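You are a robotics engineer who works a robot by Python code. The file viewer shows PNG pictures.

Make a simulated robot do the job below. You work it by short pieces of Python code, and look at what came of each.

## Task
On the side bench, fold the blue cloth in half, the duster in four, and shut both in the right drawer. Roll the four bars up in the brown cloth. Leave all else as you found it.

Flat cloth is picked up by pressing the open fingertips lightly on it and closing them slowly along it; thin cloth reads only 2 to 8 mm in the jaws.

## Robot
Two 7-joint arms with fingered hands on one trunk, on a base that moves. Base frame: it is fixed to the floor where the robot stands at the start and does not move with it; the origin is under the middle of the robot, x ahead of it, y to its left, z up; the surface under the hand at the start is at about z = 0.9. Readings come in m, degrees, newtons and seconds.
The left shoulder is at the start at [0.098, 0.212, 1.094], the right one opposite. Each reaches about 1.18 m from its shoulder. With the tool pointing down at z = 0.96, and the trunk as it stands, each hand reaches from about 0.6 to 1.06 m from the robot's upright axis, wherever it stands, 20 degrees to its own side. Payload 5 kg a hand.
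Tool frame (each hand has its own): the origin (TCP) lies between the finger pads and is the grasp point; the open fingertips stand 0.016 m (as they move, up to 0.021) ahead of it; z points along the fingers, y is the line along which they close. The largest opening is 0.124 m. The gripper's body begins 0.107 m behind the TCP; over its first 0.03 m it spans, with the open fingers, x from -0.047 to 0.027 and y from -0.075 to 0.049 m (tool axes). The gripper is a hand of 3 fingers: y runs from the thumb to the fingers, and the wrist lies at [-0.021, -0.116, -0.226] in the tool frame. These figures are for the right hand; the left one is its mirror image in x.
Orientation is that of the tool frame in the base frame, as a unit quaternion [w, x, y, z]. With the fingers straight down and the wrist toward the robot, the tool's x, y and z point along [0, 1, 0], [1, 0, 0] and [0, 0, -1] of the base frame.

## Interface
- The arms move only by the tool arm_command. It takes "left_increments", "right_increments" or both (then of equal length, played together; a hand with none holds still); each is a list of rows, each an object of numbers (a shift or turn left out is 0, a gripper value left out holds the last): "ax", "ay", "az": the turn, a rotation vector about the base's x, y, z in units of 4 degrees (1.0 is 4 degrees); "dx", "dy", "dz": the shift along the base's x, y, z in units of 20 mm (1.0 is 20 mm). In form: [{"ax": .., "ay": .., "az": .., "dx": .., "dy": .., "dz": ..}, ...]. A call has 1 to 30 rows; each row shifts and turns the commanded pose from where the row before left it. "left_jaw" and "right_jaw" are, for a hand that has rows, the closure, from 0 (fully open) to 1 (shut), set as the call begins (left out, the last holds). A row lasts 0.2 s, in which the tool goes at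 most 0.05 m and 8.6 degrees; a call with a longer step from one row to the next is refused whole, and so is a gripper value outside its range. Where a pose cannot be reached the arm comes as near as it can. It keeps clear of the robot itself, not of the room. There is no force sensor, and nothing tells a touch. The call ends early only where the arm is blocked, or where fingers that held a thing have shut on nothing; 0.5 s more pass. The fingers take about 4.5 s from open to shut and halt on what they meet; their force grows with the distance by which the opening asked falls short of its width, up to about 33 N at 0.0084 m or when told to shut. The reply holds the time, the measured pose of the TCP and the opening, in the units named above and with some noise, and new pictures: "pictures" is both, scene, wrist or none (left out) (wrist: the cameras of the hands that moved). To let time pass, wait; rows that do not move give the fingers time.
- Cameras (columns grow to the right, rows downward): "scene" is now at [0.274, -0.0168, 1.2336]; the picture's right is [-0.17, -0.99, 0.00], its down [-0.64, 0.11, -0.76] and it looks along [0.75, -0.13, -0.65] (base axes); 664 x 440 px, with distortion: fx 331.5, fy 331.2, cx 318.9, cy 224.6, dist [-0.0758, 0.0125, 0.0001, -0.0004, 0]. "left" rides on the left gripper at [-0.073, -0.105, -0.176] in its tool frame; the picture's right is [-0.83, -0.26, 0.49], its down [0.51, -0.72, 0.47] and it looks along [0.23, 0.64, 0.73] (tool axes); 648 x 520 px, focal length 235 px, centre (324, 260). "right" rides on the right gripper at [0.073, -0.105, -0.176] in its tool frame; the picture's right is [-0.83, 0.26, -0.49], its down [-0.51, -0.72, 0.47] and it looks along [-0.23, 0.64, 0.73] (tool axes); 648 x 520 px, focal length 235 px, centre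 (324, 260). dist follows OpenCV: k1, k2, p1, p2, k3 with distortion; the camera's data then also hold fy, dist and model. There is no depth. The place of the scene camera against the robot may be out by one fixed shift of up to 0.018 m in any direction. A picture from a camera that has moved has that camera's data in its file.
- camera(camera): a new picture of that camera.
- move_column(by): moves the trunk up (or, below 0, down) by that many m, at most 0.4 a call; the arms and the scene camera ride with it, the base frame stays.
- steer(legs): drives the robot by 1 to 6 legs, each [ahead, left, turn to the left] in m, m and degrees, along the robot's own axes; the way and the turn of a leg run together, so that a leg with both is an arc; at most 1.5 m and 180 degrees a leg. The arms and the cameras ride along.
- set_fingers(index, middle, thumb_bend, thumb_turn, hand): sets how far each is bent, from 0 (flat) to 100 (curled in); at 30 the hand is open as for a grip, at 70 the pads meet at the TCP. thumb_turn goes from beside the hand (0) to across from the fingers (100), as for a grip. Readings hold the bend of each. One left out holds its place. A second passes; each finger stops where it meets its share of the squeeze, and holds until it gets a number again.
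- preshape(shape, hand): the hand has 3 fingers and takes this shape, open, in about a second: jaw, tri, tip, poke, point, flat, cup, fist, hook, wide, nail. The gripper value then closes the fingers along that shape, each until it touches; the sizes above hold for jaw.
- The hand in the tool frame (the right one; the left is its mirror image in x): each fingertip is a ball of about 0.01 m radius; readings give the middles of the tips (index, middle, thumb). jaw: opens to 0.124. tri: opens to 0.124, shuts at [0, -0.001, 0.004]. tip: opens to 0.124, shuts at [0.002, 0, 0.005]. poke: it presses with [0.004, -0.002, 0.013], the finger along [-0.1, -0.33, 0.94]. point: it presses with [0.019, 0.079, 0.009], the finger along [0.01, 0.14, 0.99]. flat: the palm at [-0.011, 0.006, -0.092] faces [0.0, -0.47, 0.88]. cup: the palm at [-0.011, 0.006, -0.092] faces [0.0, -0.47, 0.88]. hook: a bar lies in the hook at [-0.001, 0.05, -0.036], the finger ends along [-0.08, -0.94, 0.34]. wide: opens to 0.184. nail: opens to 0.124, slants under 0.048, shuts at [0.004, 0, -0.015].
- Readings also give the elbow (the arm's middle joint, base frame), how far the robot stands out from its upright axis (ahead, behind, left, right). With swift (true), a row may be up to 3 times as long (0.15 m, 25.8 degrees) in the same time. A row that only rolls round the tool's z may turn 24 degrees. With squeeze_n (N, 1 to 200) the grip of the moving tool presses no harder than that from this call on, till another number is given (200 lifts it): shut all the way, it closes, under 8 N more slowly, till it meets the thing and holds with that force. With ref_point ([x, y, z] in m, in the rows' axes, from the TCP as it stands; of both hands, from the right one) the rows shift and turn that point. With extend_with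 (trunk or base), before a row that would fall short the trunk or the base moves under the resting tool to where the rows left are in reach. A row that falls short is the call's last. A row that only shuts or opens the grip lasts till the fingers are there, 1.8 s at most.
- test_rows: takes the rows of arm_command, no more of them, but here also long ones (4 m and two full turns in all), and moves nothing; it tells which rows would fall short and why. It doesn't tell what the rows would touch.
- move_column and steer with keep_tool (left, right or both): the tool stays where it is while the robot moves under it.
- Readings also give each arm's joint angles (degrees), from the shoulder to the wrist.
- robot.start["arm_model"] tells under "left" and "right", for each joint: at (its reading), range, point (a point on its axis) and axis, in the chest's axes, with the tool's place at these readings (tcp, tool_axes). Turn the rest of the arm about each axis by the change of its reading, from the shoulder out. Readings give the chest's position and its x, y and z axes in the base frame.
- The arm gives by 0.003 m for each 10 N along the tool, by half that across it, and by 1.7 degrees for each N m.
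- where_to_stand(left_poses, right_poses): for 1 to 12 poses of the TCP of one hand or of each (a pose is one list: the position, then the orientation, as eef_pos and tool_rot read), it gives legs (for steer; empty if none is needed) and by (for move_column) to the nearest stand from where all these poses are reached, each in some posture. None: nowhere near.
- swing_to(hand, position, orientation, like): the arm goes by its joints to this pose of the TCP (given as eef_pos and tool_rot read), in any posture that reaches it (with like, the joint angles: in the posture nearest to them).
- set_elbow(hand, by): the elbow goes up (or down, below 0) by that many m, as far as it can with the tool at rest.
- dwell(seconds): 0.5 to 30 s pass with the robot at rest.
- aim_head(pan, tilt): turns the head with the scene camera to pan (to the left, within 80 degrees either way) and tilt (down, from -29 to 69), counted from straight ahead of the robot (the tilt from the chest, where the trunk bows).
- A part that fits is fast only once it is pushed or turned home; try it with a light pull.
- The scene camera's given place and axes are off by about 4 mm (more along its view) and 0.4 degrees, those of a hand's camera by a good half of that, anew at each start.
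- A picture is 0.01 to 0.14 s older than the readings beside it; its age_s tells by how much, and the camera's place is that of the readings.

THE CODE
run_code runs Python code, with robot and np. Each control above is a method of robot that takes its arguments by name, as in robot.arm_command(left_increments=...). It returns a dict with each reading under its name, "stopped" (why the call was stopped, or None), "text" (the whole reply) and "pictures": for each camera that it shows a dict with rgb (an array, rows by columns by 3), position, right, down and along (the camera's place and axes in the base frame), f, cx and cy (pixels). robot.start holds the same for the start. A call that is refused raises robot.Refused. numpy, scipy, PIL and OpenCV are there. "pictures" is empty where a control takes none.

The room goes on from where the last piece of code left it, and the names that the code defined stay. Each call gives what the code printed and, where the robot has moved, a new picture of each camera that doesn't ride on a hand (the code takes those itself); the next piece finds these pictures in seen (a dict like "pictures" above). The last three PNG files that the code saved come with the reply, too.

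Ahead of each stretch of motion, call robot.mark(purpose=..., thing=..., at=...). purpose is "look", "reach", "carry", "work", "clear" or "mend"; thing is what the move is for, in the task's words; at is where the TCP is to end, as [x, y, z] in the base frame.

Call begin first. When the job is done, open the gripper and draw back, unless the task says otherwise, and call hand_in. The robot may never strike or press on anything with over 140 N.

Request:
begin()

```text
The code runs in /workdir/runs/start0.
time_s: 0.0
left_eef_pos: [0.6335, 0.2156, 0.9796]
left_tool_rot: [-0.002, 0.708, 0.706, -0.004]
left_gripper_width: 0.1238
left_shape: jaw
left_bend: [30.0, 30.0, 30.0, 97.0]
left_fingertips: [[-0.0092, 0.0709, 0.0045], [0.0168, 0.071, 0.0049], [-0.0001, -0.0715, 0.0019]]
left_joint angles: [108.0, 60.0, -52.2, 132.5, 64.2, -97.1, 62.1]
left_elbow: [0.356, 0.612, 1.0341]
right_eef_pos: [0.5572, -0.3874, 0.9412]
right_tool_rot: [-0.002, 0.708, 0.707, 0.0]
right_gripper_width: 0.1238
right_shape: jaw
right_bend: [30.0, 30.0, 30.0, 97.0]
right_fingertips: [[0.0091, 0.0714, 0.0038], [-0.0158, 0.0721, 0.0059], [0.0, -0.0721, 0.0019]]
right_joint angles: [46.0, 118.7, -13.6, 137.2, 76.2, -42.5, 57.1]
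right_elbow: [0.0929, -0.6349, 1.3189]
trunk travel left (down, up): [-0.282, 0.281]
robot x, y, heading: [0.0011, 0.0024, 0.2]
stands out: [0.73, 0.3, 0.7, 0.73]
chest position: [0.0811, -0.0, 1.1053]
chest axes: [[0.811, 0.0, -0.585], [-0.0001, 1.0, 0.0], [0.585, 0.0, 0.811]]
head pan, tilt: [-9.7, 40.2]
at 0 s; pictures: scene
```

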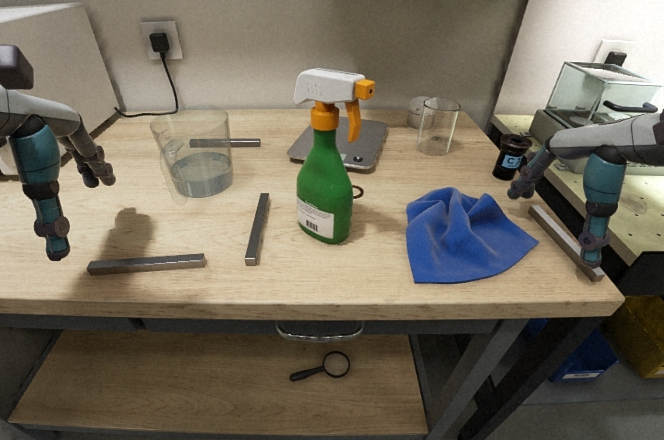

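```python
import json
s=robot.start
for k,v in s.items():
    if k not in('pictures','text'): print(k, v)
print(s['pictures'].keys())
p=s['pictures']['scene']
print({k:v for k,v in p.items() if k!='rgb'})
from PIL import Image
import cv2, os
print(os.getcwd())
def save(p,name,scale=1):
    im=Image.fromarray(p['rgb'] if isinstance(p,dict) else p)
    if scale!=1: im=im.resize((int(im.width*scale),int(im.height*scale)),Image.LANCZOS)
    im.save(name)
save(p,'s0.png',2)
r=robot.camera(camera='left'); print(r.keys()); pl=r['pictures']['left']; save(pl,'l0.png',1.5)
r=robot.camera(camera='right'); pr=r['pictures']['right']; save(pr,'r0.png',1.5)
print({k:v for k,v in pr.items() if k!='rgb'})
```

```text
stopped None
time_s 0.0
left_eef_pos [0.6335, 0.2156, 0.9796]
left_tool_rot [-0.002, 0.708, 0.706, -0.004]
left_gripper_width 0.1238
left_shape jaw
left_bend [30.0, 30.0, 30.0, 97.0]
left_fingertips [[-0.0092, 0.0709, 0.0045], [0.0168, 0.071, 0.0049], [-0.0001, -0.0715, 0.0019]]
left_joint angles [108.0, 60.0, -52.2, 132.5, 64.2, -97.1, 62.1]
left_elbow [0.356, 0.612, 1.0341]
right_eef_pos [0.5572, -0.3874, 0.9412]
right_tool_rot [-0.002, 0.708, 0.707, 0.0]
right_gripper_width 0.1238
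right_shape jaw
right_bend [30.0, 30.0, 30.0, 97.0]
right_fingertips [[0.0091, 0.0714, 0.0038], [-0.0158, 0.0721, 0.0059], [0.0, -0.0721, 0.0019]]
right_joint angles [46.0, 118.7, -13.6, 137.2, 76.2, -42.5, 57.1]
right_elbow [0.0929, -0.6349, 1.3189]
trunk travel left (down, up) [-0.282, 0.281]
robot x, y, heading [0.0011, 0.0024, 0.2]
stands out [0.73, 0.3, 0.7, 0.73]
chest position [0.0811, -0.0, 1.1053]
chest axes [[0.811, 0.0, -0.585], [-0.0001, 1.0, 0.0], [0.585, 0.0, 0.811]]
head pan, tilt [-9.7, 40.2]
arm_model {'left': {'at': [107.97, 59.95, -52.21, 132.46, 64.18, -97.11, 62.06], 'range': [[-66.0, 170.0], [-23.0, 147.0], [-147.0, 147.0], [2.0, 144.0], [-164.0, 164.0], [-115.0, 115.0], [-172.0, 172.0]], 'point': [[0.02, 0.1279, 0.0], [0.02, 0.2117, 0.0], [0.0884, 0.336, 0.0222], [0.2644, 0.6116, 0.1024], [0.2909, 0.5011, 0.1938], [0.2966, 0.238, 0.3384], [0.349, 0.2377, 0.3217]], 'axis': [[0.0, -1.0, 0.0], [-0.3085, 0.0, 0.9512], [-0.4763, -0.8656, -0.1545], [0.7484, -0.3069, -0.588], [-0.019, 0.8763, -0.4815], [-0.2709, -0.4681, -0.8411], [-0.9527, 0.0051, 0.304]], 'slides': [False, False, False, False, False, False, False], 'tcp': [0.5214, 0.2154, 0.2213], 'tool_axes': [[0.0051, 1.0, -0.001], [0.8161, -0.0036, 0.5779], [0.5779, -0.0037, -0.8161]]}, 'right': {'at': [46.0, 118.74, -13.56, 137.2, 76.19, -42.52, 57.06], 'range': [[-66.0, 170.0], [-23.0, 147.0], [-147.0, 147.0], [2.0, 144.0], [-164.0, 164.0], [-115.0, 115.0], [-172.0, 172.0]], 'point': [[0.02, -0.128, 0.0], [0.02, -0.2117, 0.0], [-0.0296, -0.3376, 0.0479], [-0.1159, -0.6353, 0.1798], [0.0123, -0.5795, 0.2214], [0.2564, -0.4093, 0.2613], [0.3089, -0.4093, 0.2448]], 'axis': [[0.0, -1.0, 0.0], [-0.6947, 0.0, -0.7193], [-0.3458, -0.8768, 0.334], [-0.4502, 0.4674, 0.7608], [0.8131, 0.5668, 0.133], [0.2509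, -0.5473, 0.7985], [0.9543, 0.0015, -0.2989]], 'slides': [False, False, False, False, False, False, False], 'tcp': [0.4819, -0.3874, 0.1455], 'tool_axes': [[-0.0002, 1.0, 0.0044], [0.813, -0.0024, 0.5823], [0.5823, 0.0037, -0.813]]}}
dict_keys(['scene', 'right', 'left'])
{'position': array([ 0.274 , -0.0168,  1.2336]), 'right': array([-0.1683, -0.9857,  0.    ]), 'down': array([-0.6367,  0.1087, -0.7634]), 'along': array([ 0.7526, -0.1285, -0.6459]), 'f': 331.5, 'cx': 318.9, 'cy': 224.6, 'fy': 331.2, 'dist': array([-0.0758,  0.0125,  0.0001, -0.0004,  0.    ]), 'model': 'radial', 'age_s': 0.039}
/workdir/runs/start0
dict_keys(['stopped', 'text', 'taken', 'pictures'])
{'position': array([ 0.4538, -0.3145,  1.118 ]), 'right': array([ 0.2621, -0.8329,  0.4875]), 'down': array([-0.7248, -0.5033, -0.4703]), 'along': array([ 0.6371, -0.23  , -0.7356]), 'f': 235.4, 'cx': 324.0, 'cy': 260.0, 'age_s': 0.029}
at 0 s; pictures: s0.png, l0.png, r0.png
```

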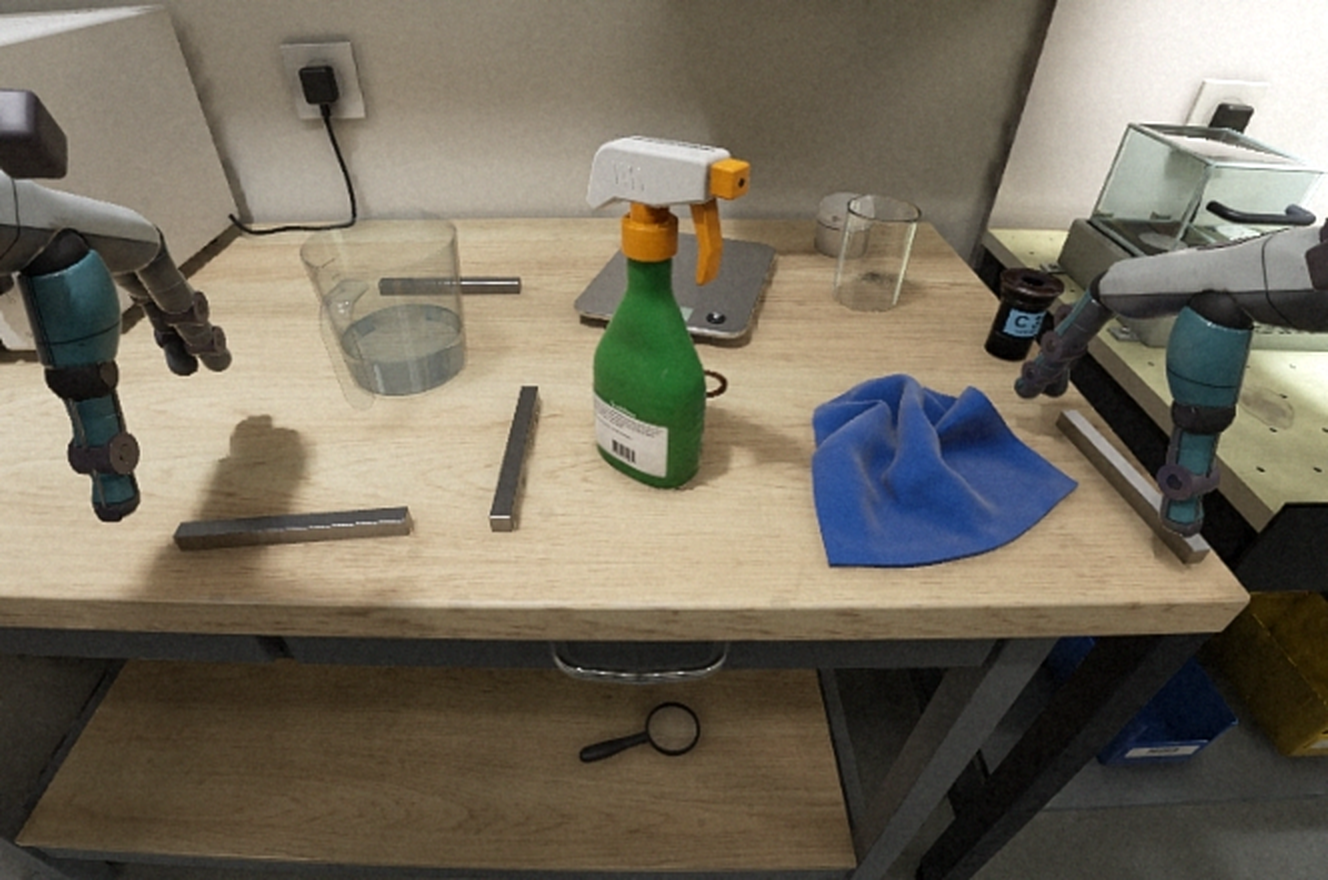

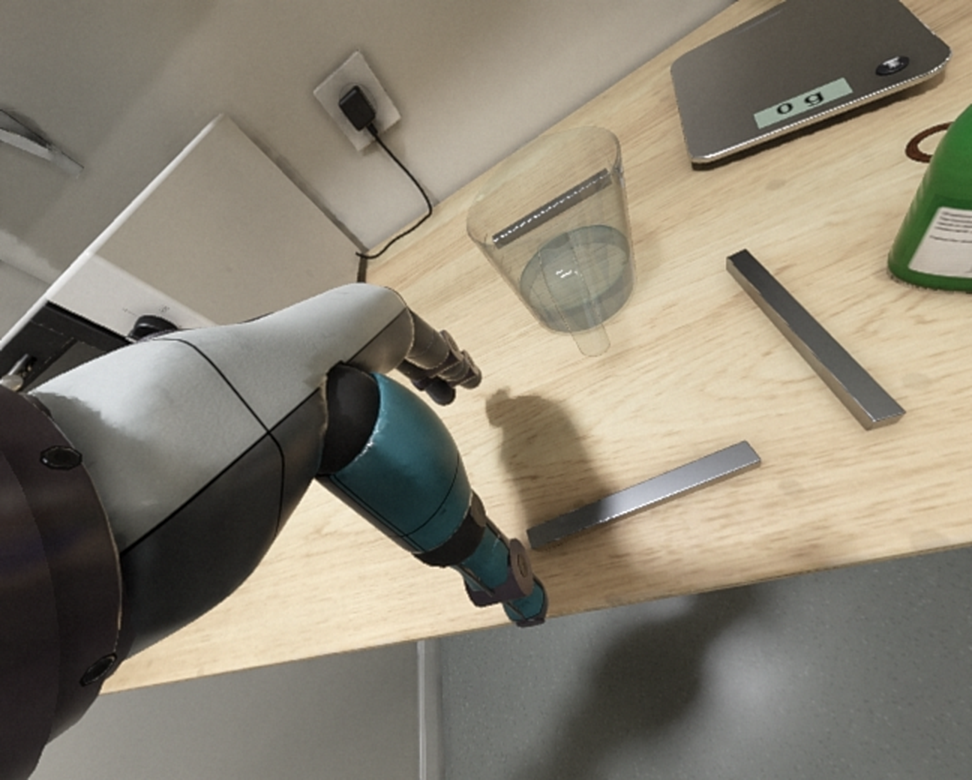

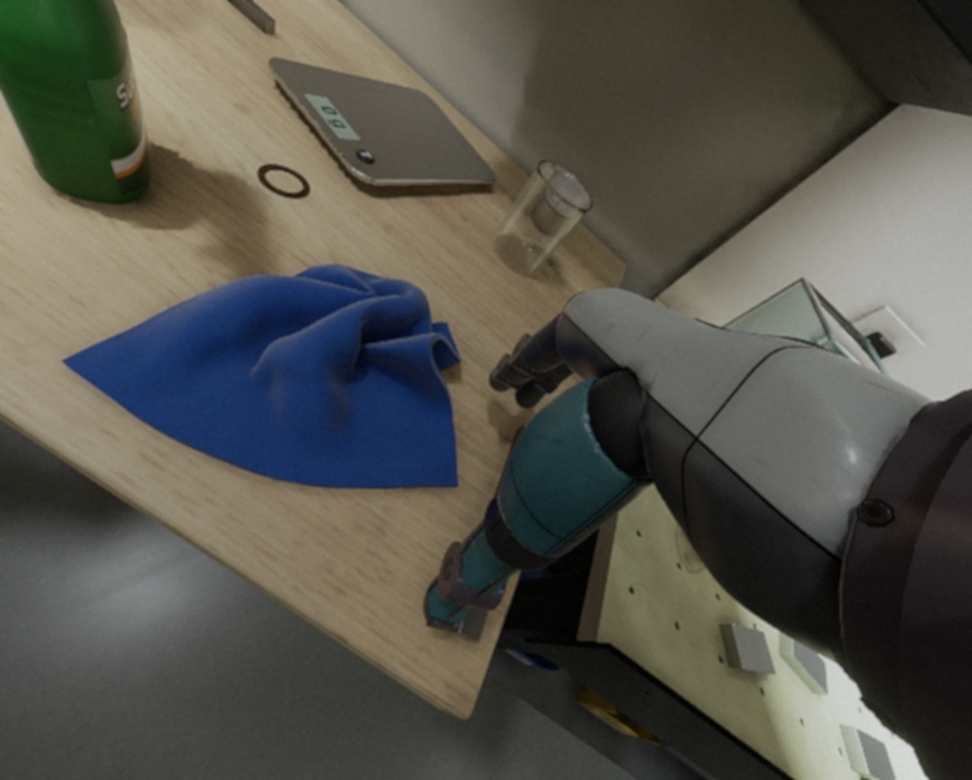

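```python
robot.mark(purpose="look", thing="side bench", at=[0.5572,-0.3874,0.9412])
r=robot.aim_head(pan=-70,tilt=25); pa=r['pictures']['scene']; save(pa,'a.png',2)
print({k:v for k,v in pa.items() if k!='rgb'})
r=robot.aim_head(pan=70,tilt=25); pb=r['pictures']['scene']; save(pb,'b.png',2)
print({k:v for k,v in pb.items() if k!='rgb'})
print(r['text'])
```

```text
{'position': array([ 0.2135, -0.1029,  1.2615]), 'right': array([-0.9391, -0.3435,  0.    ]), 'down': array([-0.1453,  0.3972, -0.9062]), 'along': array([ 0.3113, -0.851 , -0.4229]), 'f': 331.5, 'cx': 318.9, 'cy': 224.6, 'fy': 331.2, 'dist': array([-0.0758,  0.0125,  0.0001, -0.0004,  0.    ]), 'model': 'radial', 'age_s': 0.037}
{'position': array([0.2134, 0.1029, 1.2615]), 'right': array([ 0.9393, -0.343 ,  0.    ]), 'down': array([-0.1449, -0.3968, -0.9064]), 'along': array([ 0.3109,  0.8514, -0.4224]), 'f': 331.5, 'cx': 318.9, 'cy': 224.6, 'fy': 331.2, 'dist': array([-0.0758,  0.0125,  0.0001, -0.0004,  0.    ]), 'model': 'radial', 'age_s': 0.031}
time_s: 4.3
left_eef_pos: [0.6335, 0.2156, 0.9796]
left_tool_rot: [-0.002, 0.708, 0.706, -0.004]
left_gripper_width: 0.1238
left_shape: jaw
left_bend: [30.0, 30.0, 30.0, 97.0]
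left_fingertips: [[-0.0092, 0.0709, 0.0045], [0.0168, 0.071, 0.0049], [-0.0001, -0.0715, 0.0019]]
left_joint angles: [108.0, 60.0, -52.2, 132.5, 64.2, -97.1, 62.1]
left_elbow: [0.356, 0.612, 1.0341]
right_eef_pos: [0.5572, -0.3874, 0.9412]
right_tool_rot: [-0.002, 0.708, 0.707, 0.0]
right_gripper_width: 0.1238
right_shape: jaw
right_bend: [30.0, 30.0, 30.0, 97.0]
right_fingertips: [[0.0091, 0.0714, 0.0038], [-0.0158, 0.0721, 0.0059], [0.0, -0.0721, 0.0019]]
right_joint angles: [46.0, 118.7, -13.6, 137.2, 76.2, -42.5, 57.1]
right_elbow: [0.0929, -0.6349, 1.3189]
trunk travel left (down, up): [-0.282, 0.281]
robot x, y, heading: [0.0011, 0.0024, 0.2]
stands out: [0.73, 0.3, 0.7, 0.73]
chest position: [0.0811, -0.0, 1.1053]
chest axes: [[0.811, 0.0, -0.585], [-0.0001, 1.0, 0.0], [0.585, 0.0, 0.811]]
head pan, tilt: [69.9, 25.0]
at 4 s; pictures: scene, a.png, b.png
```

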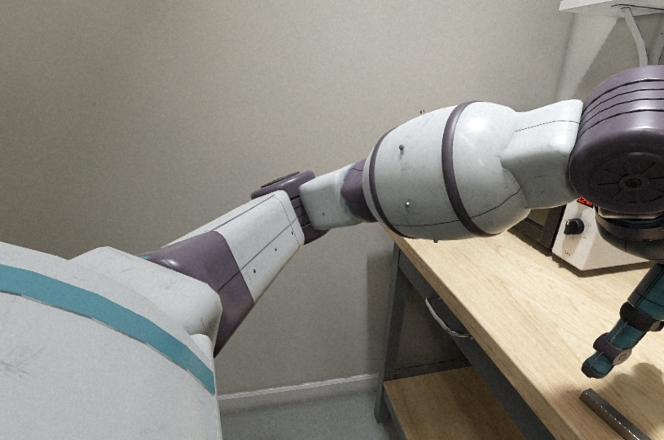

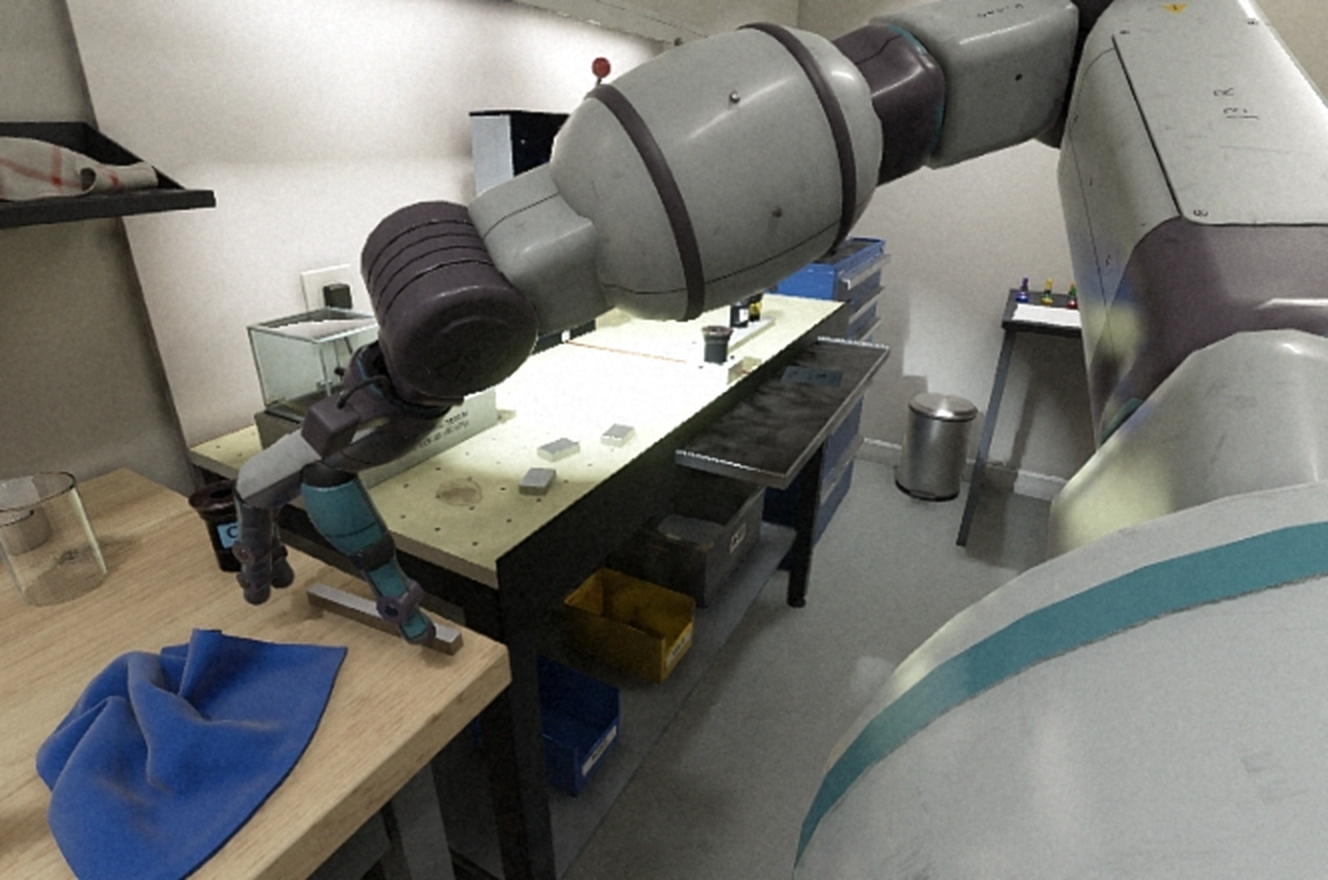

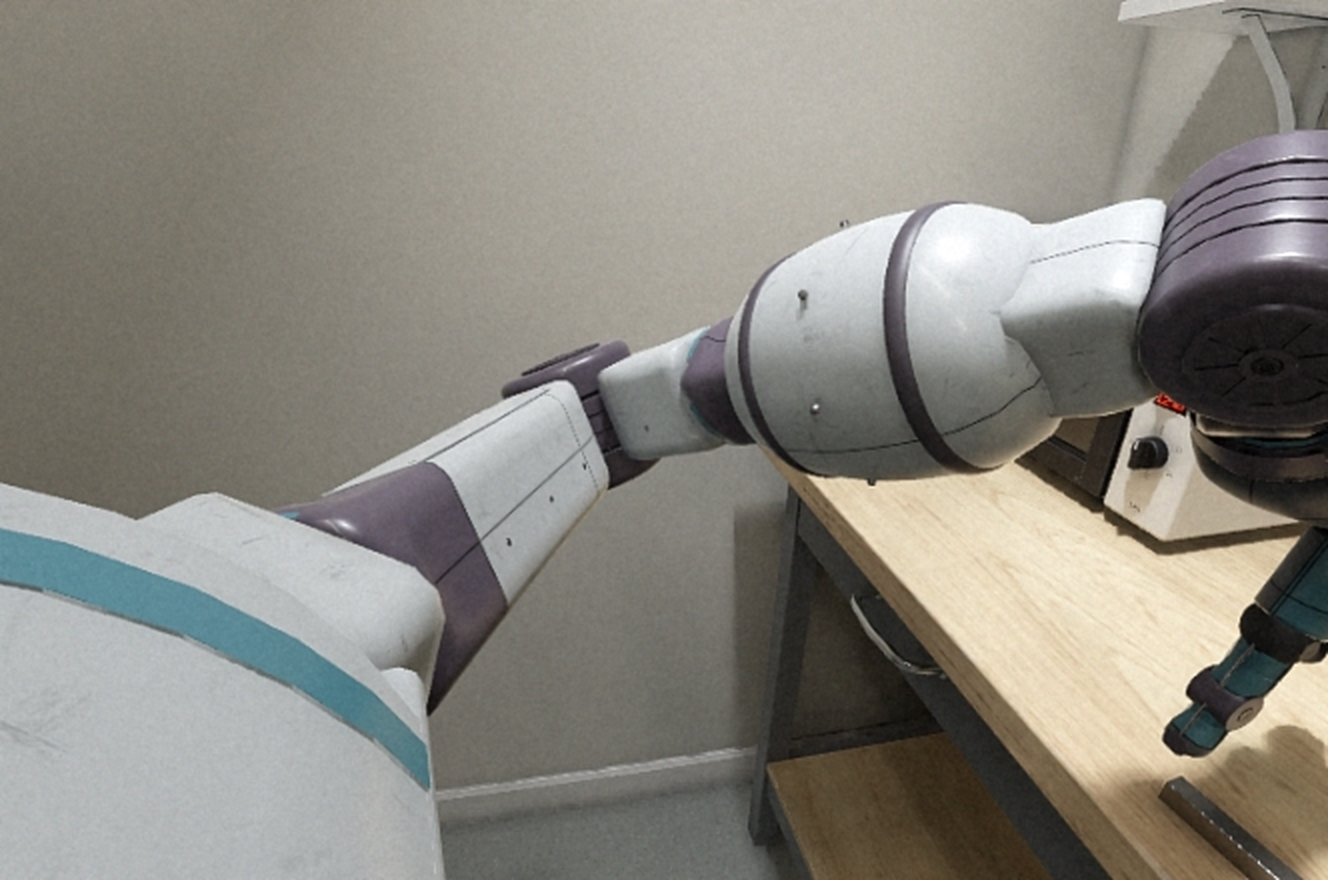

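```python
robot.mark(purpose="look", thing="duster and brown cloth", at=[0.5572,-0.3874,0.9412])
r=robot.aim_head(pan=0,tilt=5); pc=r['pictures']['scene']; save(pc,'a.png',2)
print({k:v for k,v in pc.items() if k!='rgb'})
```

```text
{'position': array([2.8690e-01, 1.0000e-04, 1.3002e+00]), 'right': array([ 0.001, -1.   ,  0.   ]), 'down': array([-8.90e-02, -1.00e-04, -9.96e-01]), 'along': array([ 9.96e-01,  9.00e-04, -8.90e-02]), 'f': 331.5, 'cx': 318.9, 'cy': 224.6, 'fy': 331.2, 'dist': array([-0.0758,  0.0125,  0.0001, -0.0004,  0.    ]), 'model': 'radial', 'age_s': 0.039}
at 6 s; pictures: scene, a.png
```

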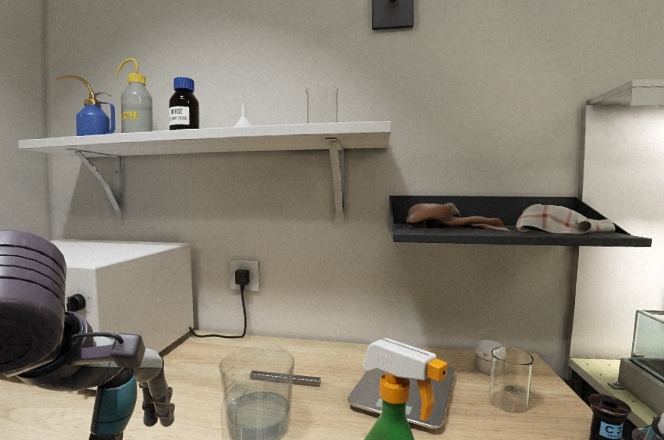

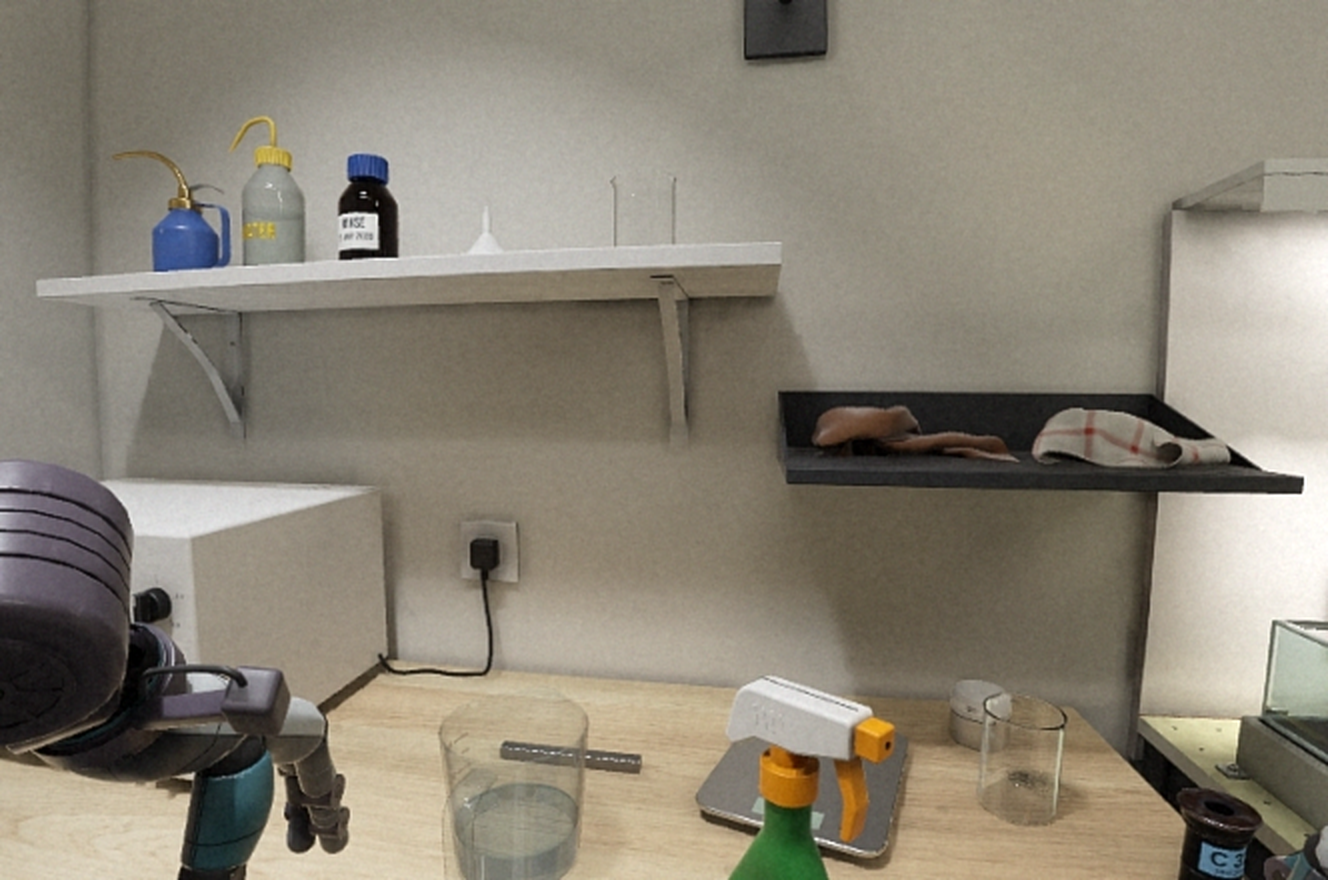

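```python
lib = r'''
import numpy as np, cv2
from PIL import Image, ImageDraw
from scipy.spatial.transform import Rotation as Rot
def save(p,name,scale=1):
    im=Image.fromarray(p['rgb'] if isinstance(p,dict) else p)
    if scale!=1: im=im.resize((int(im.width*scale),int(im.height*scale)),Image.LANCZOS)
    im.save(name)
def Kd(p):
    K=np.array([[p['f'],0,p['cx']],[0,p.get('fy',p['f']),p['cy']],[0,0,1.]])
    d=np.array(p.get('dist',np.zeros(5)),float)
    return K,d
def ray(p,u,v):
    K,d=Kd(p)
    n=cv2.undistortPointsIter(np.array([[[u,v]]],float),K,d,None,None,(cv2.TERM_CRITERIA_COUNT|cv2.TERM_CRITERIA_EPS,50,1e-9))[0,0]
    w=n[0]*np.array(p['right'])+n[1]*np.array(p['down'])+np.array(p['along'])
    return np.array(p['position'],float),w/np.linalg.norm(w)
def onz(p,u,v,z):
    o,w=ray(p,u,v); return o+w*(z-o[2])/w[2]
def proj(p,P):
    P=np.asarray(P,float); sh=P.shape[:-1]; Q=P.reshape(-1,3)-np.array(p['position'])
    x=Q@np.array(p['right']); y=Q@np.array(p['down']); z=Q@np.array(p['along'])
    K,d=Kd(p); zz=np.where(z>1e-3,z,1e-3); x=x/zz;y=y/zz; r2=x*x+y*y
    k=1+d[0]*r2+d[1]*r2**2+d[4]*r2**3
    xd=x*k+2*d[2]*x*y+d[3]*(r2+2*x*x); yd=y*k+d[2]*(r2+2*y*y)+2*d[3]*x*y
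    uv=np.stack([K[0,0]*xd+K[0,2],K[1,1]*yd+K[1,2]],-1); uv[z<=1e-3]=-1e4
    return uv.reshape(sh+(2,))
def tri(obs):
    A=np.zeros((3,3));b=np.zeros(3);rs=[]
    for p,u,v in obs:
        o,w=ray(p,u,v);M=np.eye(3)-np.outer(w,w);A+=M;b+=M@o;rs.append((o,M))
    P=np.linalg.solve(A,b)
    return P,[round(float(np.linalg.norm(M@(P-o))),4) for o,M in rs]
def ortho(p,z,x0,x1,y0,y1,res=0.001,name=None,grid=0.05,pts=None,gain=1.0):
    xs=np.arange(x1,x0,-res); ys=np.arange(y1,y0,-res)
    X,Y=np.meshgrid(xs,ys,indexing='ij')
    uv=proj(p,np.stack([X,Y,np.full_like(X,z)],-1)).astype(np.float32)
    im=cv2.remap(p['rgb'],uv[...,0],uv[...,1],cv2.INTER_CUBIC)
    if gain!=1: im=np.clip(im.astype(float)*gain,0,255).astype(np.uint8)
    if name:
        I=Image.fromarray(im);D=ImageDraw.Draw(I,'RGBA')
        if grid:
            for x in np.arange(np.ceil(x0/grid)*grid,x1,grid):
                r=(x1-x)/res;D.line([(0,r),(I.width,r)],fill=(0,255,255,70));D.text((2,r-11),'%.2f'%x,fill=(255,0,0,255))
            for y in np.arange(np.ceil(y0/grid)*grid,y1,grid):
                c=(y1-y)/res;D.line([(c,0),(c,I.height)],fill=(0,255,255,70));D.text((c+2,2),'%.2f'%y,fill=(255,0,0,255))
        for q in (pts if pts is not None else []):
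            c=(y1-q[1])/res;r=(x1-q[0])/res;D.ellipse([c-3,r-3,c+3,r+3],outline=(255,0,255,255))
        I.save(name)
    return im
def crop(p,u0,v0,u1,v1,scale,name,gain=1.0,pts=None,step=20):
    a=p['rgb'][v0:v1,u0:u1]
    if gain!=1: a=np.clip(255*(a/255.)**(1/gain),0,255).astype(np.uint8)
    I=Image.fromarray(a).resize((int((u1-u0)*scale),int((v1-v0)*scale)),Image.BICUBIC)
    D=ImageDraw.Draw(I,'RGBA')
    for u in range((u0+step-1)//step*step,u1,step):
        c=(u-u0+.5)*scale;D.line([(c,0),(c,8)],fill=(255,0,0,255));D.text((c+2,8),str(u),fill=(255,0,0,255))
    for v in range((v0+step-1)//step*step,v1,step):
        r=(v-v0+.5)*scale;D.line([(0,r),(8,r)],fill=(255,0,0,255));D.text((10,r-5),str(v),fill=(255,0,0,255))
    for q in (pts if pts is not None else []):
        u,v=proj(p,q);c=(u-u0+.5)*scale;r=(v-v0+.5)*scale;D.ellipse([c-4,r-4,c+4,r+4],outline=(255,0,255,255))
    I.save(name)
def q2R(q): return Rot.from_quat([q[1],q[2],q[3],q[0]])
def R2q(R):
    x,y,z,w=R.as_quat(); return [float(w),float(x),float(y),float(z)]
'''
open('lib.py','w').write(lib); exec(lib)
np.set_printoptions(precision=4,suppress=True)
p0=robot.start['pictures']['scene']
# triangulate: blue cloth corners
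print(tri([(p0,829/2,565/2),(pr,65/1.5,361/1.5)]))
print(tri([(p0,1077/2,484/2),(pr,457/1.5,485/1.5),(pa,347/2,648/2)]))
print('bar', tri([(p0,490/2,517/2),(pl,864/1.5,422/1.5)]))
print('corner', tri([(p0,1249/2,597/2),(pr,470/1.5,712/1.5),(pa,508/2,648/2)]))
ortho(p0,0.9,0.35,1.2,-0.6,0.6,0.001,'a.png')
crop(pc,370,170,664,270,4.5,'b.png',1.5)
```

```text
(array([ 0.5182, -0.1818,  0.9088]), [0.0016, 0.0016])
(array([ 0.5456, -0.3792,  0.9228]), [0.0015, 0.0008, 0.0016])
bar (array([0.5823, 0.0298, 0.9221]), [0.0034, 0.0034])
corner (array([ 0.4441, -0.4343,  0.9094]), [0.0023, 0.0057, 0.0036])
at 6 s; pictures: a.png, b.png
```

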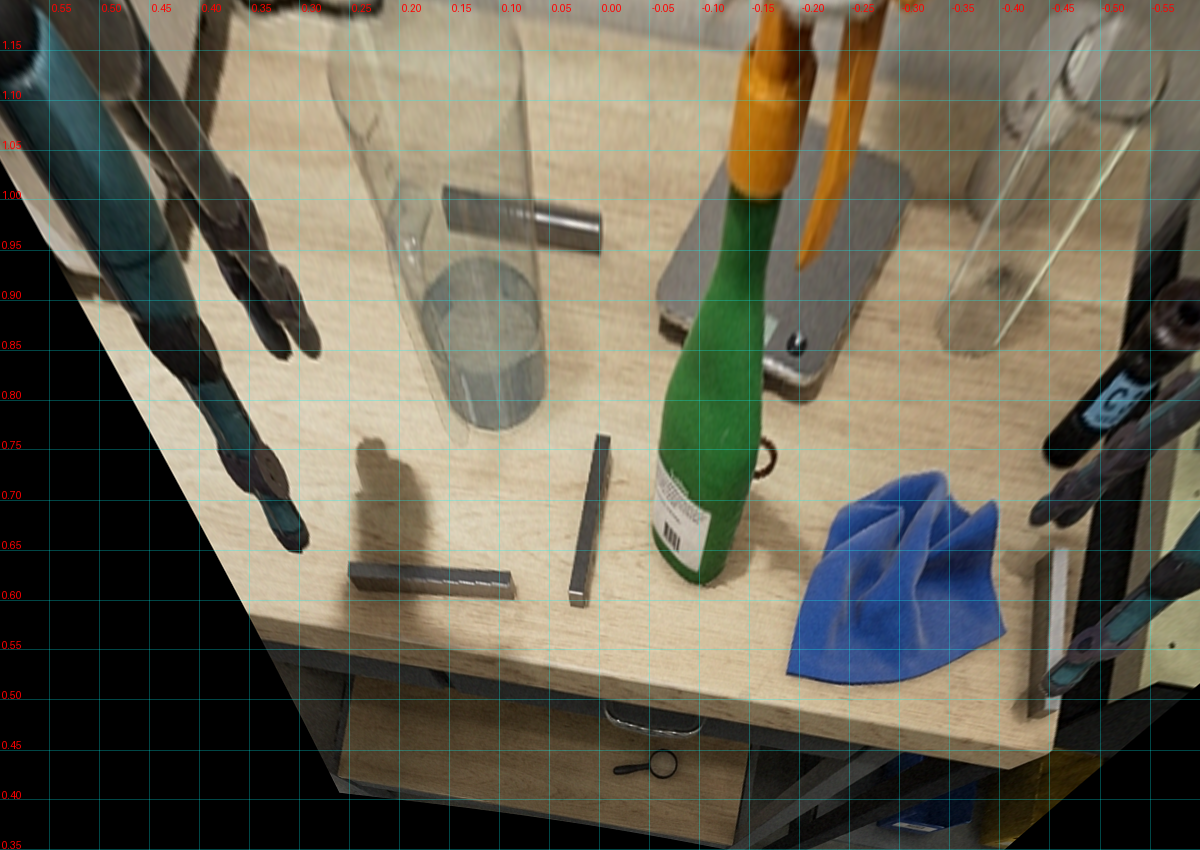

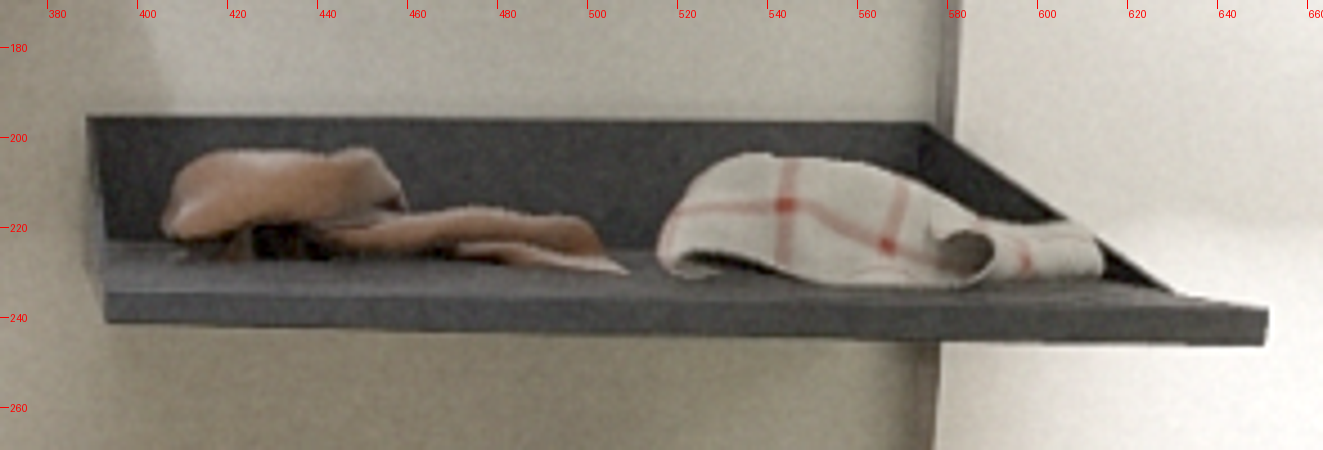

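```python
def tips(s,h):
    R=q2R(s[h+'_tool_rot']); return np.array(s[h+'_eef_pos'])+R.apply(np.array(s[h+'_fingertips']))
s=robot.start
TL=tips(s,'left');TR=tips(s,'right');print(TL,TR)
print(proj(p0,TL),proj(p0,TR))
crop(p0,0,130,160,290,6,'a.png',1.3,TL,10)
crop(p0,390,150,640,300,5,'b.png',1.3,TR,10)
crop(pr,20,150,400,440,3.3,'c.png',1.6,TR)
```

```text
[[0.7043 0.2062 0.9745]
 [0.7045 0.2322 0.9741]
 [0.562  0.2157 0.9783]] [[ 0.6286 -0.3784  0.9372]
 [ 0.6293 -0.4033  0.9351]
 [ 0.4851 -0.3873  0.9395]]
[[115.4079 188.4617]
 [ 97.2781 190.5669]
 [ 68.2512 257.8042]] [[508.7476 199.7879]
 [521.5972 199.1995]
 [581.2426 264.2602]]
at 6 s; pictures: a.png, b.png, c.png
```

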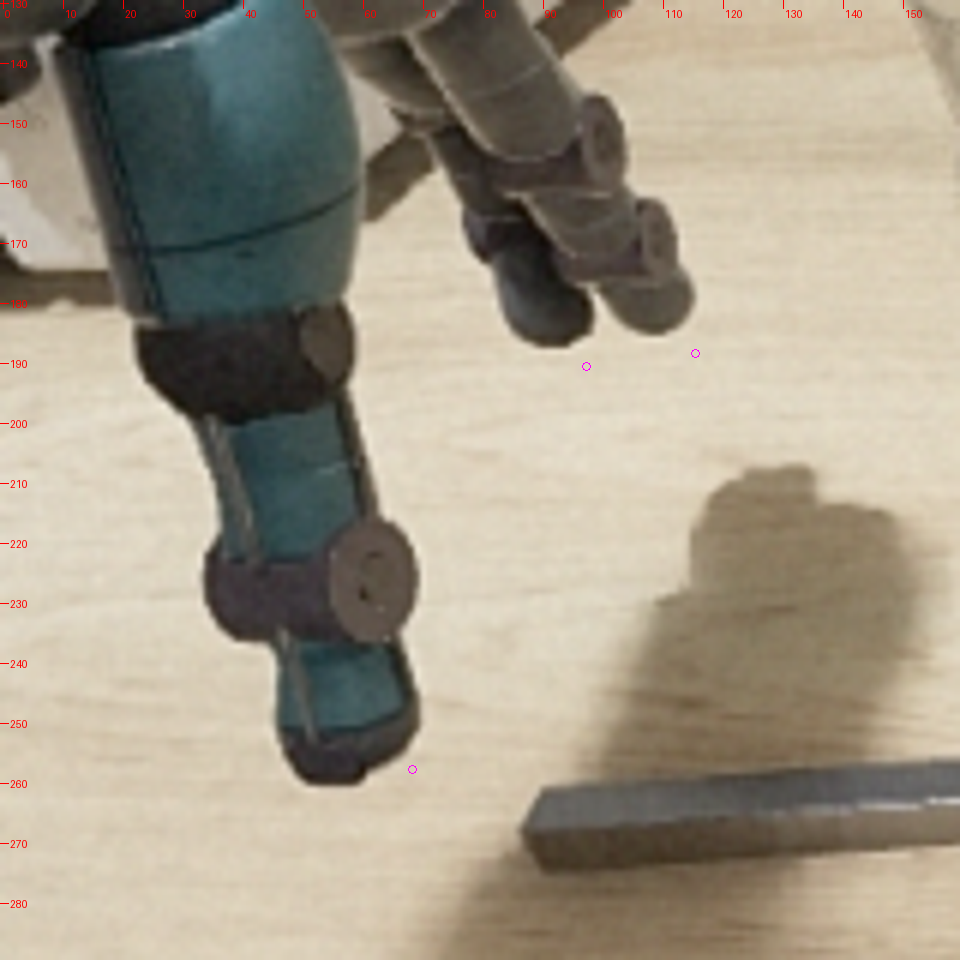

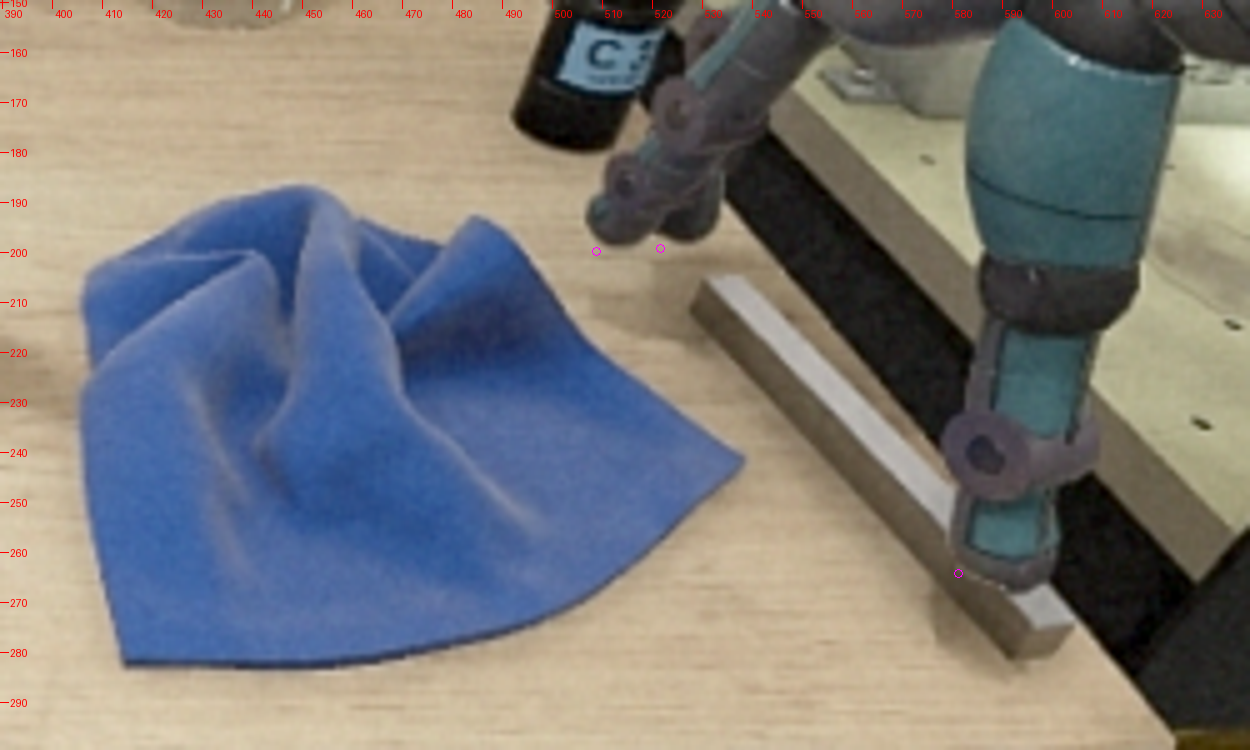

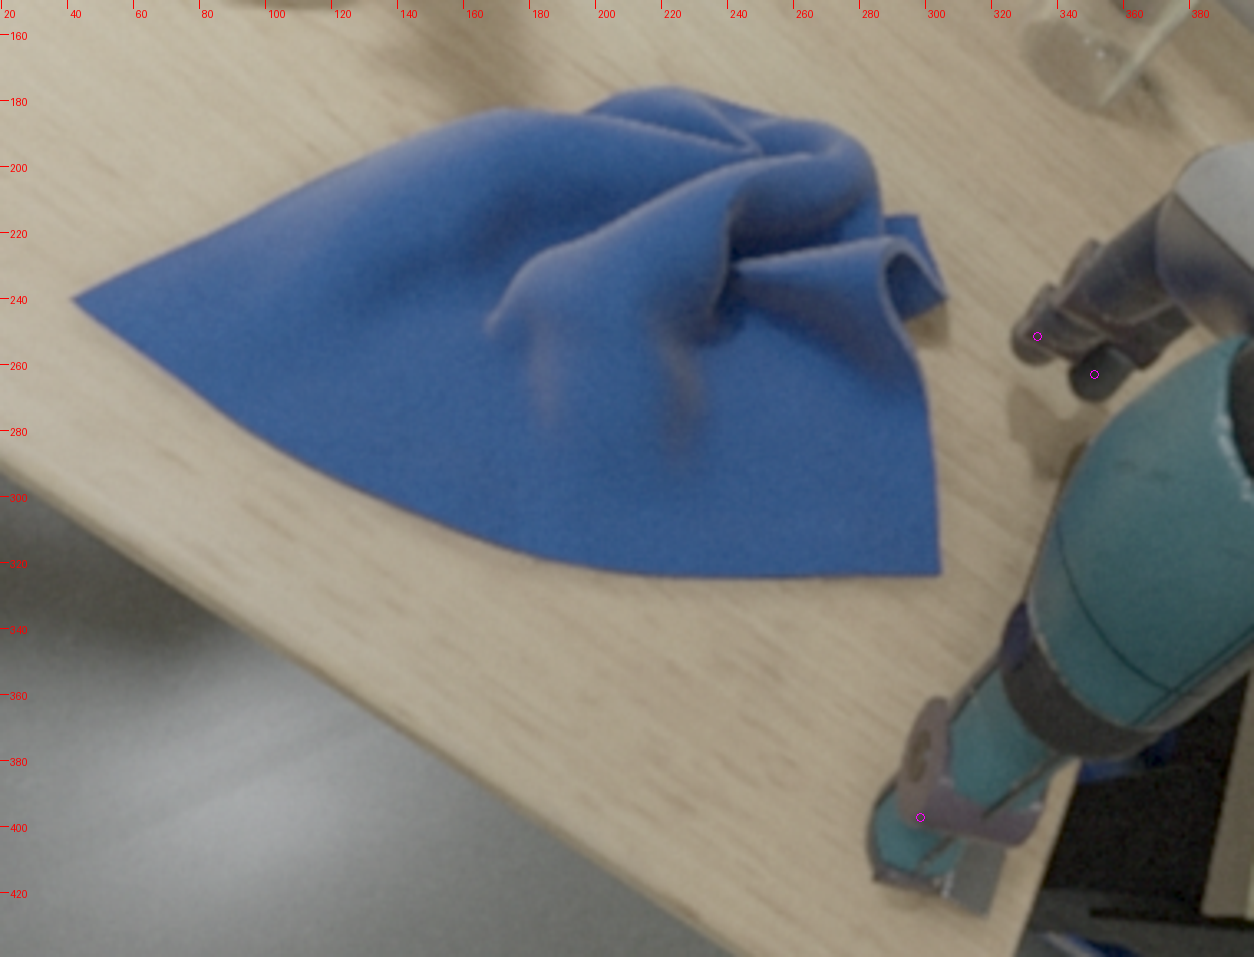

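```python
from scipy.optimize import least_squares
crop(pa,100,240,240,340,8,'a.png',1.3,TR,10)
crop(pc,120,380,200,440,10,'b.png',1.3,TL,10)
crop(pb,560,320,640,400,10,'c.png',1.3,TL,10)
obs=[(p0,TL[0],(108,178.5)),(p0,TL[1],(90,180)),(p0,TR[0],(513,192.5)),(p0,TR[1],(527,191.5))]
def sh(p,d):
    q=dict(p);q['position']=np.array(p['position'])+d;return q
f=lambda d: np.concatenate([proj(sh(p,d),P)-np.array(uv) for p,P,uv in obs])
r=least_squares(f,np.zeros(3));print(r.x,r.fun)
```

```text
[ 0.0036 -0.0018 -0.0186] [ 0.3232  0.4607 -0.3458  1.1246  0.4597 -1.1256 -0.4078 -0.6111]
at 6 s; pictures: a.png, b.png, c.png
```

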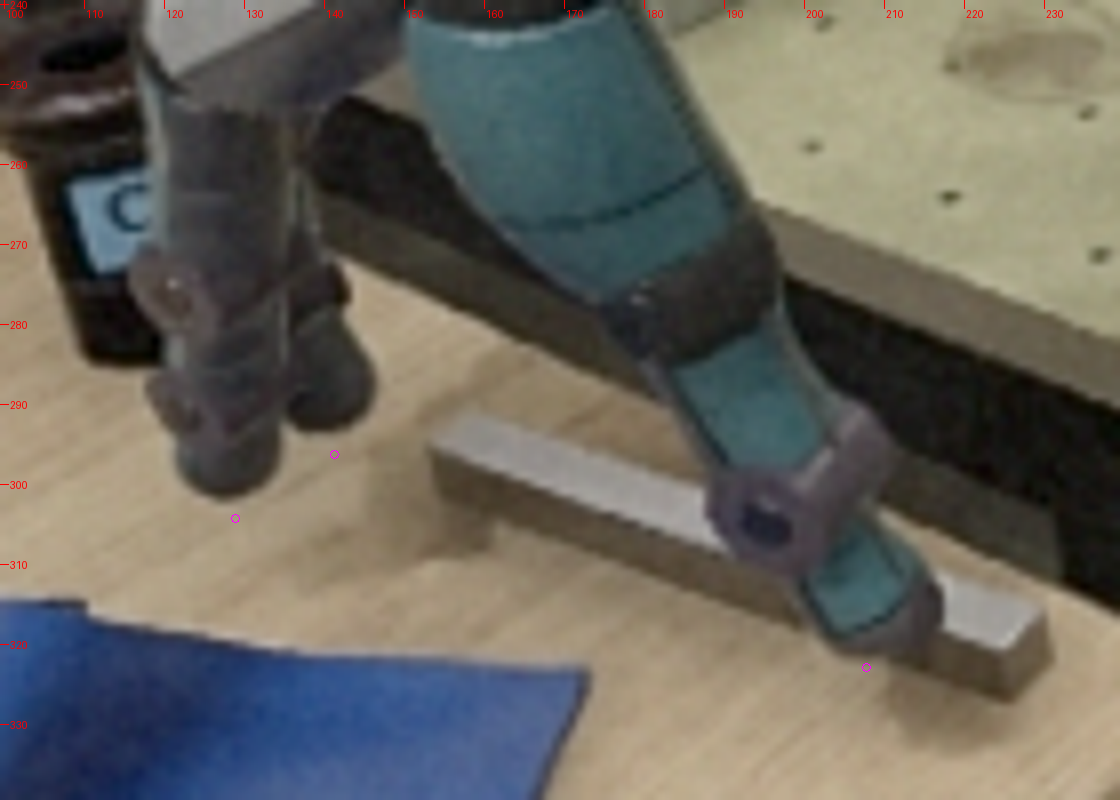

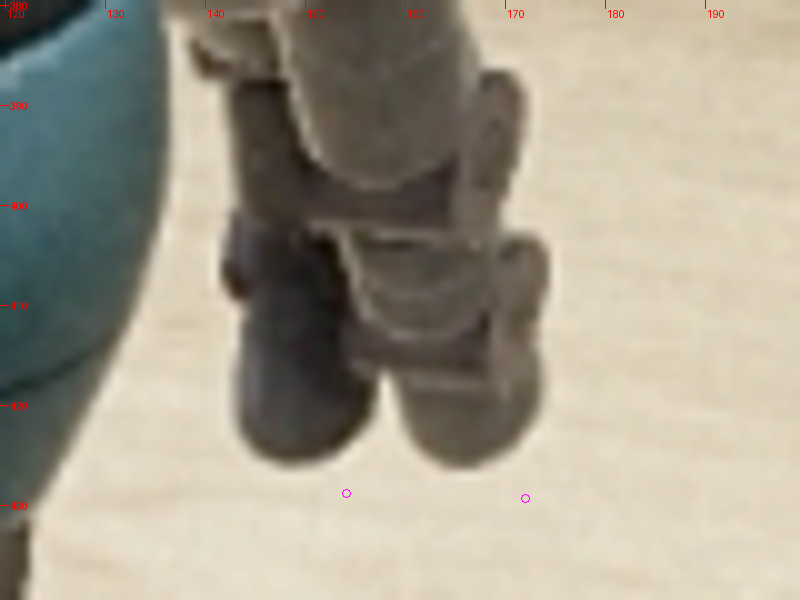

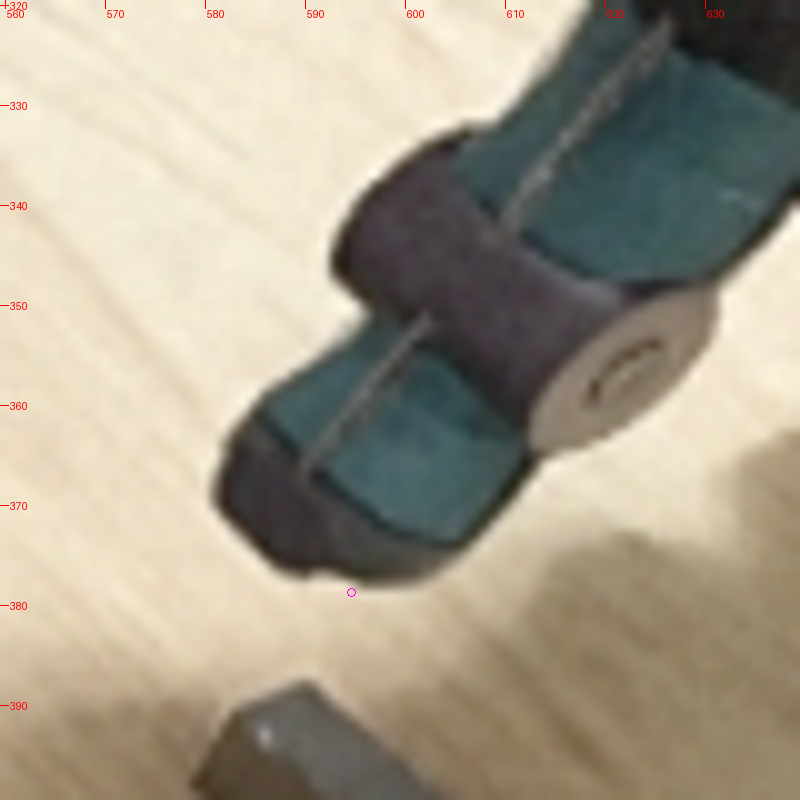

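```python
obs+= [(pa,TR[0],(127.7,295.3)),(pa,TR[1],(140.3,287.3)),(pc,TL[0],(166.3,419)),(pc,TL[1],(150,419))]
def sh(p,d,w=np.zeros(3)):
    q=dict(p);q['position']=np.array(p['position'])+d
    M=np.stack([p['right'],p['down'],p['along']],1)@Rot.from_rotvec(w).as_matrix()
    q['right'],q['down'],q['along']=M.T
    return q
f=lambda d: np.concatenate([proj(sh(p,d[:3],d[3:]),P)-np.array(uv) for p,P,uv in obs]+[d[3:]/0.005])
r=least_squares(f,np.zeros(6));print(r.x,r.fun)
CAL=r.x.copy()
C=lambda p: sh(p,CAL[:3],CAL[3:])
P0,PA,PB,PC=C(p0),C(pa),C(pb),C(pc)
print(tri([(P0,414,282),(pr,41.5,240.3)]))
print(tri([(P0,538.5,241.5),(pr,304.7,323.3),(PA,173,323.3)]))
print('bar', tri([(P0,490/2,517/2),(pl,864/1.5,422/1.5)]))
print('corner', tri([(P0,1249/2,597/2),(pr,470/1.5,712/1.5),(PA,508/2,648/2)]))
crop(p0,60,120,360,320,4,'a.png',1.0,None,10)
crop(pl,320,80,648,400,3.5,'b.png',1.0,None,10)
```

```text
[ 0.0053 -0.0019 -0.0173 -0.003   0.0005 -0.0034] [ 0.1068  0.1929 -0.5982  0.8041  0.6974 -0.107  -0.1637  0.4369 -0.3939
 -0.1019 -0.3617  0.0139  1.2751 -0.008  -0.5575 -0.563  -0.6028  0.0929
 -0.6757]
(array([ 0.5179, -0.178 ,  0.9019]), [0.0006, 0.0006])
(array([ 0.5556, -0.3861,  0.9004]), [0.0008, 0.0003, 0.0005])
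bar (array([0.5837, 0.0256, 0.9087]), [0.0011, 0.0011])
corner (array([ 0.447 , -0.4382,  0.8926]), [0.0018, 0.0, 0.0018])
at 6 s; pictures: a.png, b.png
```

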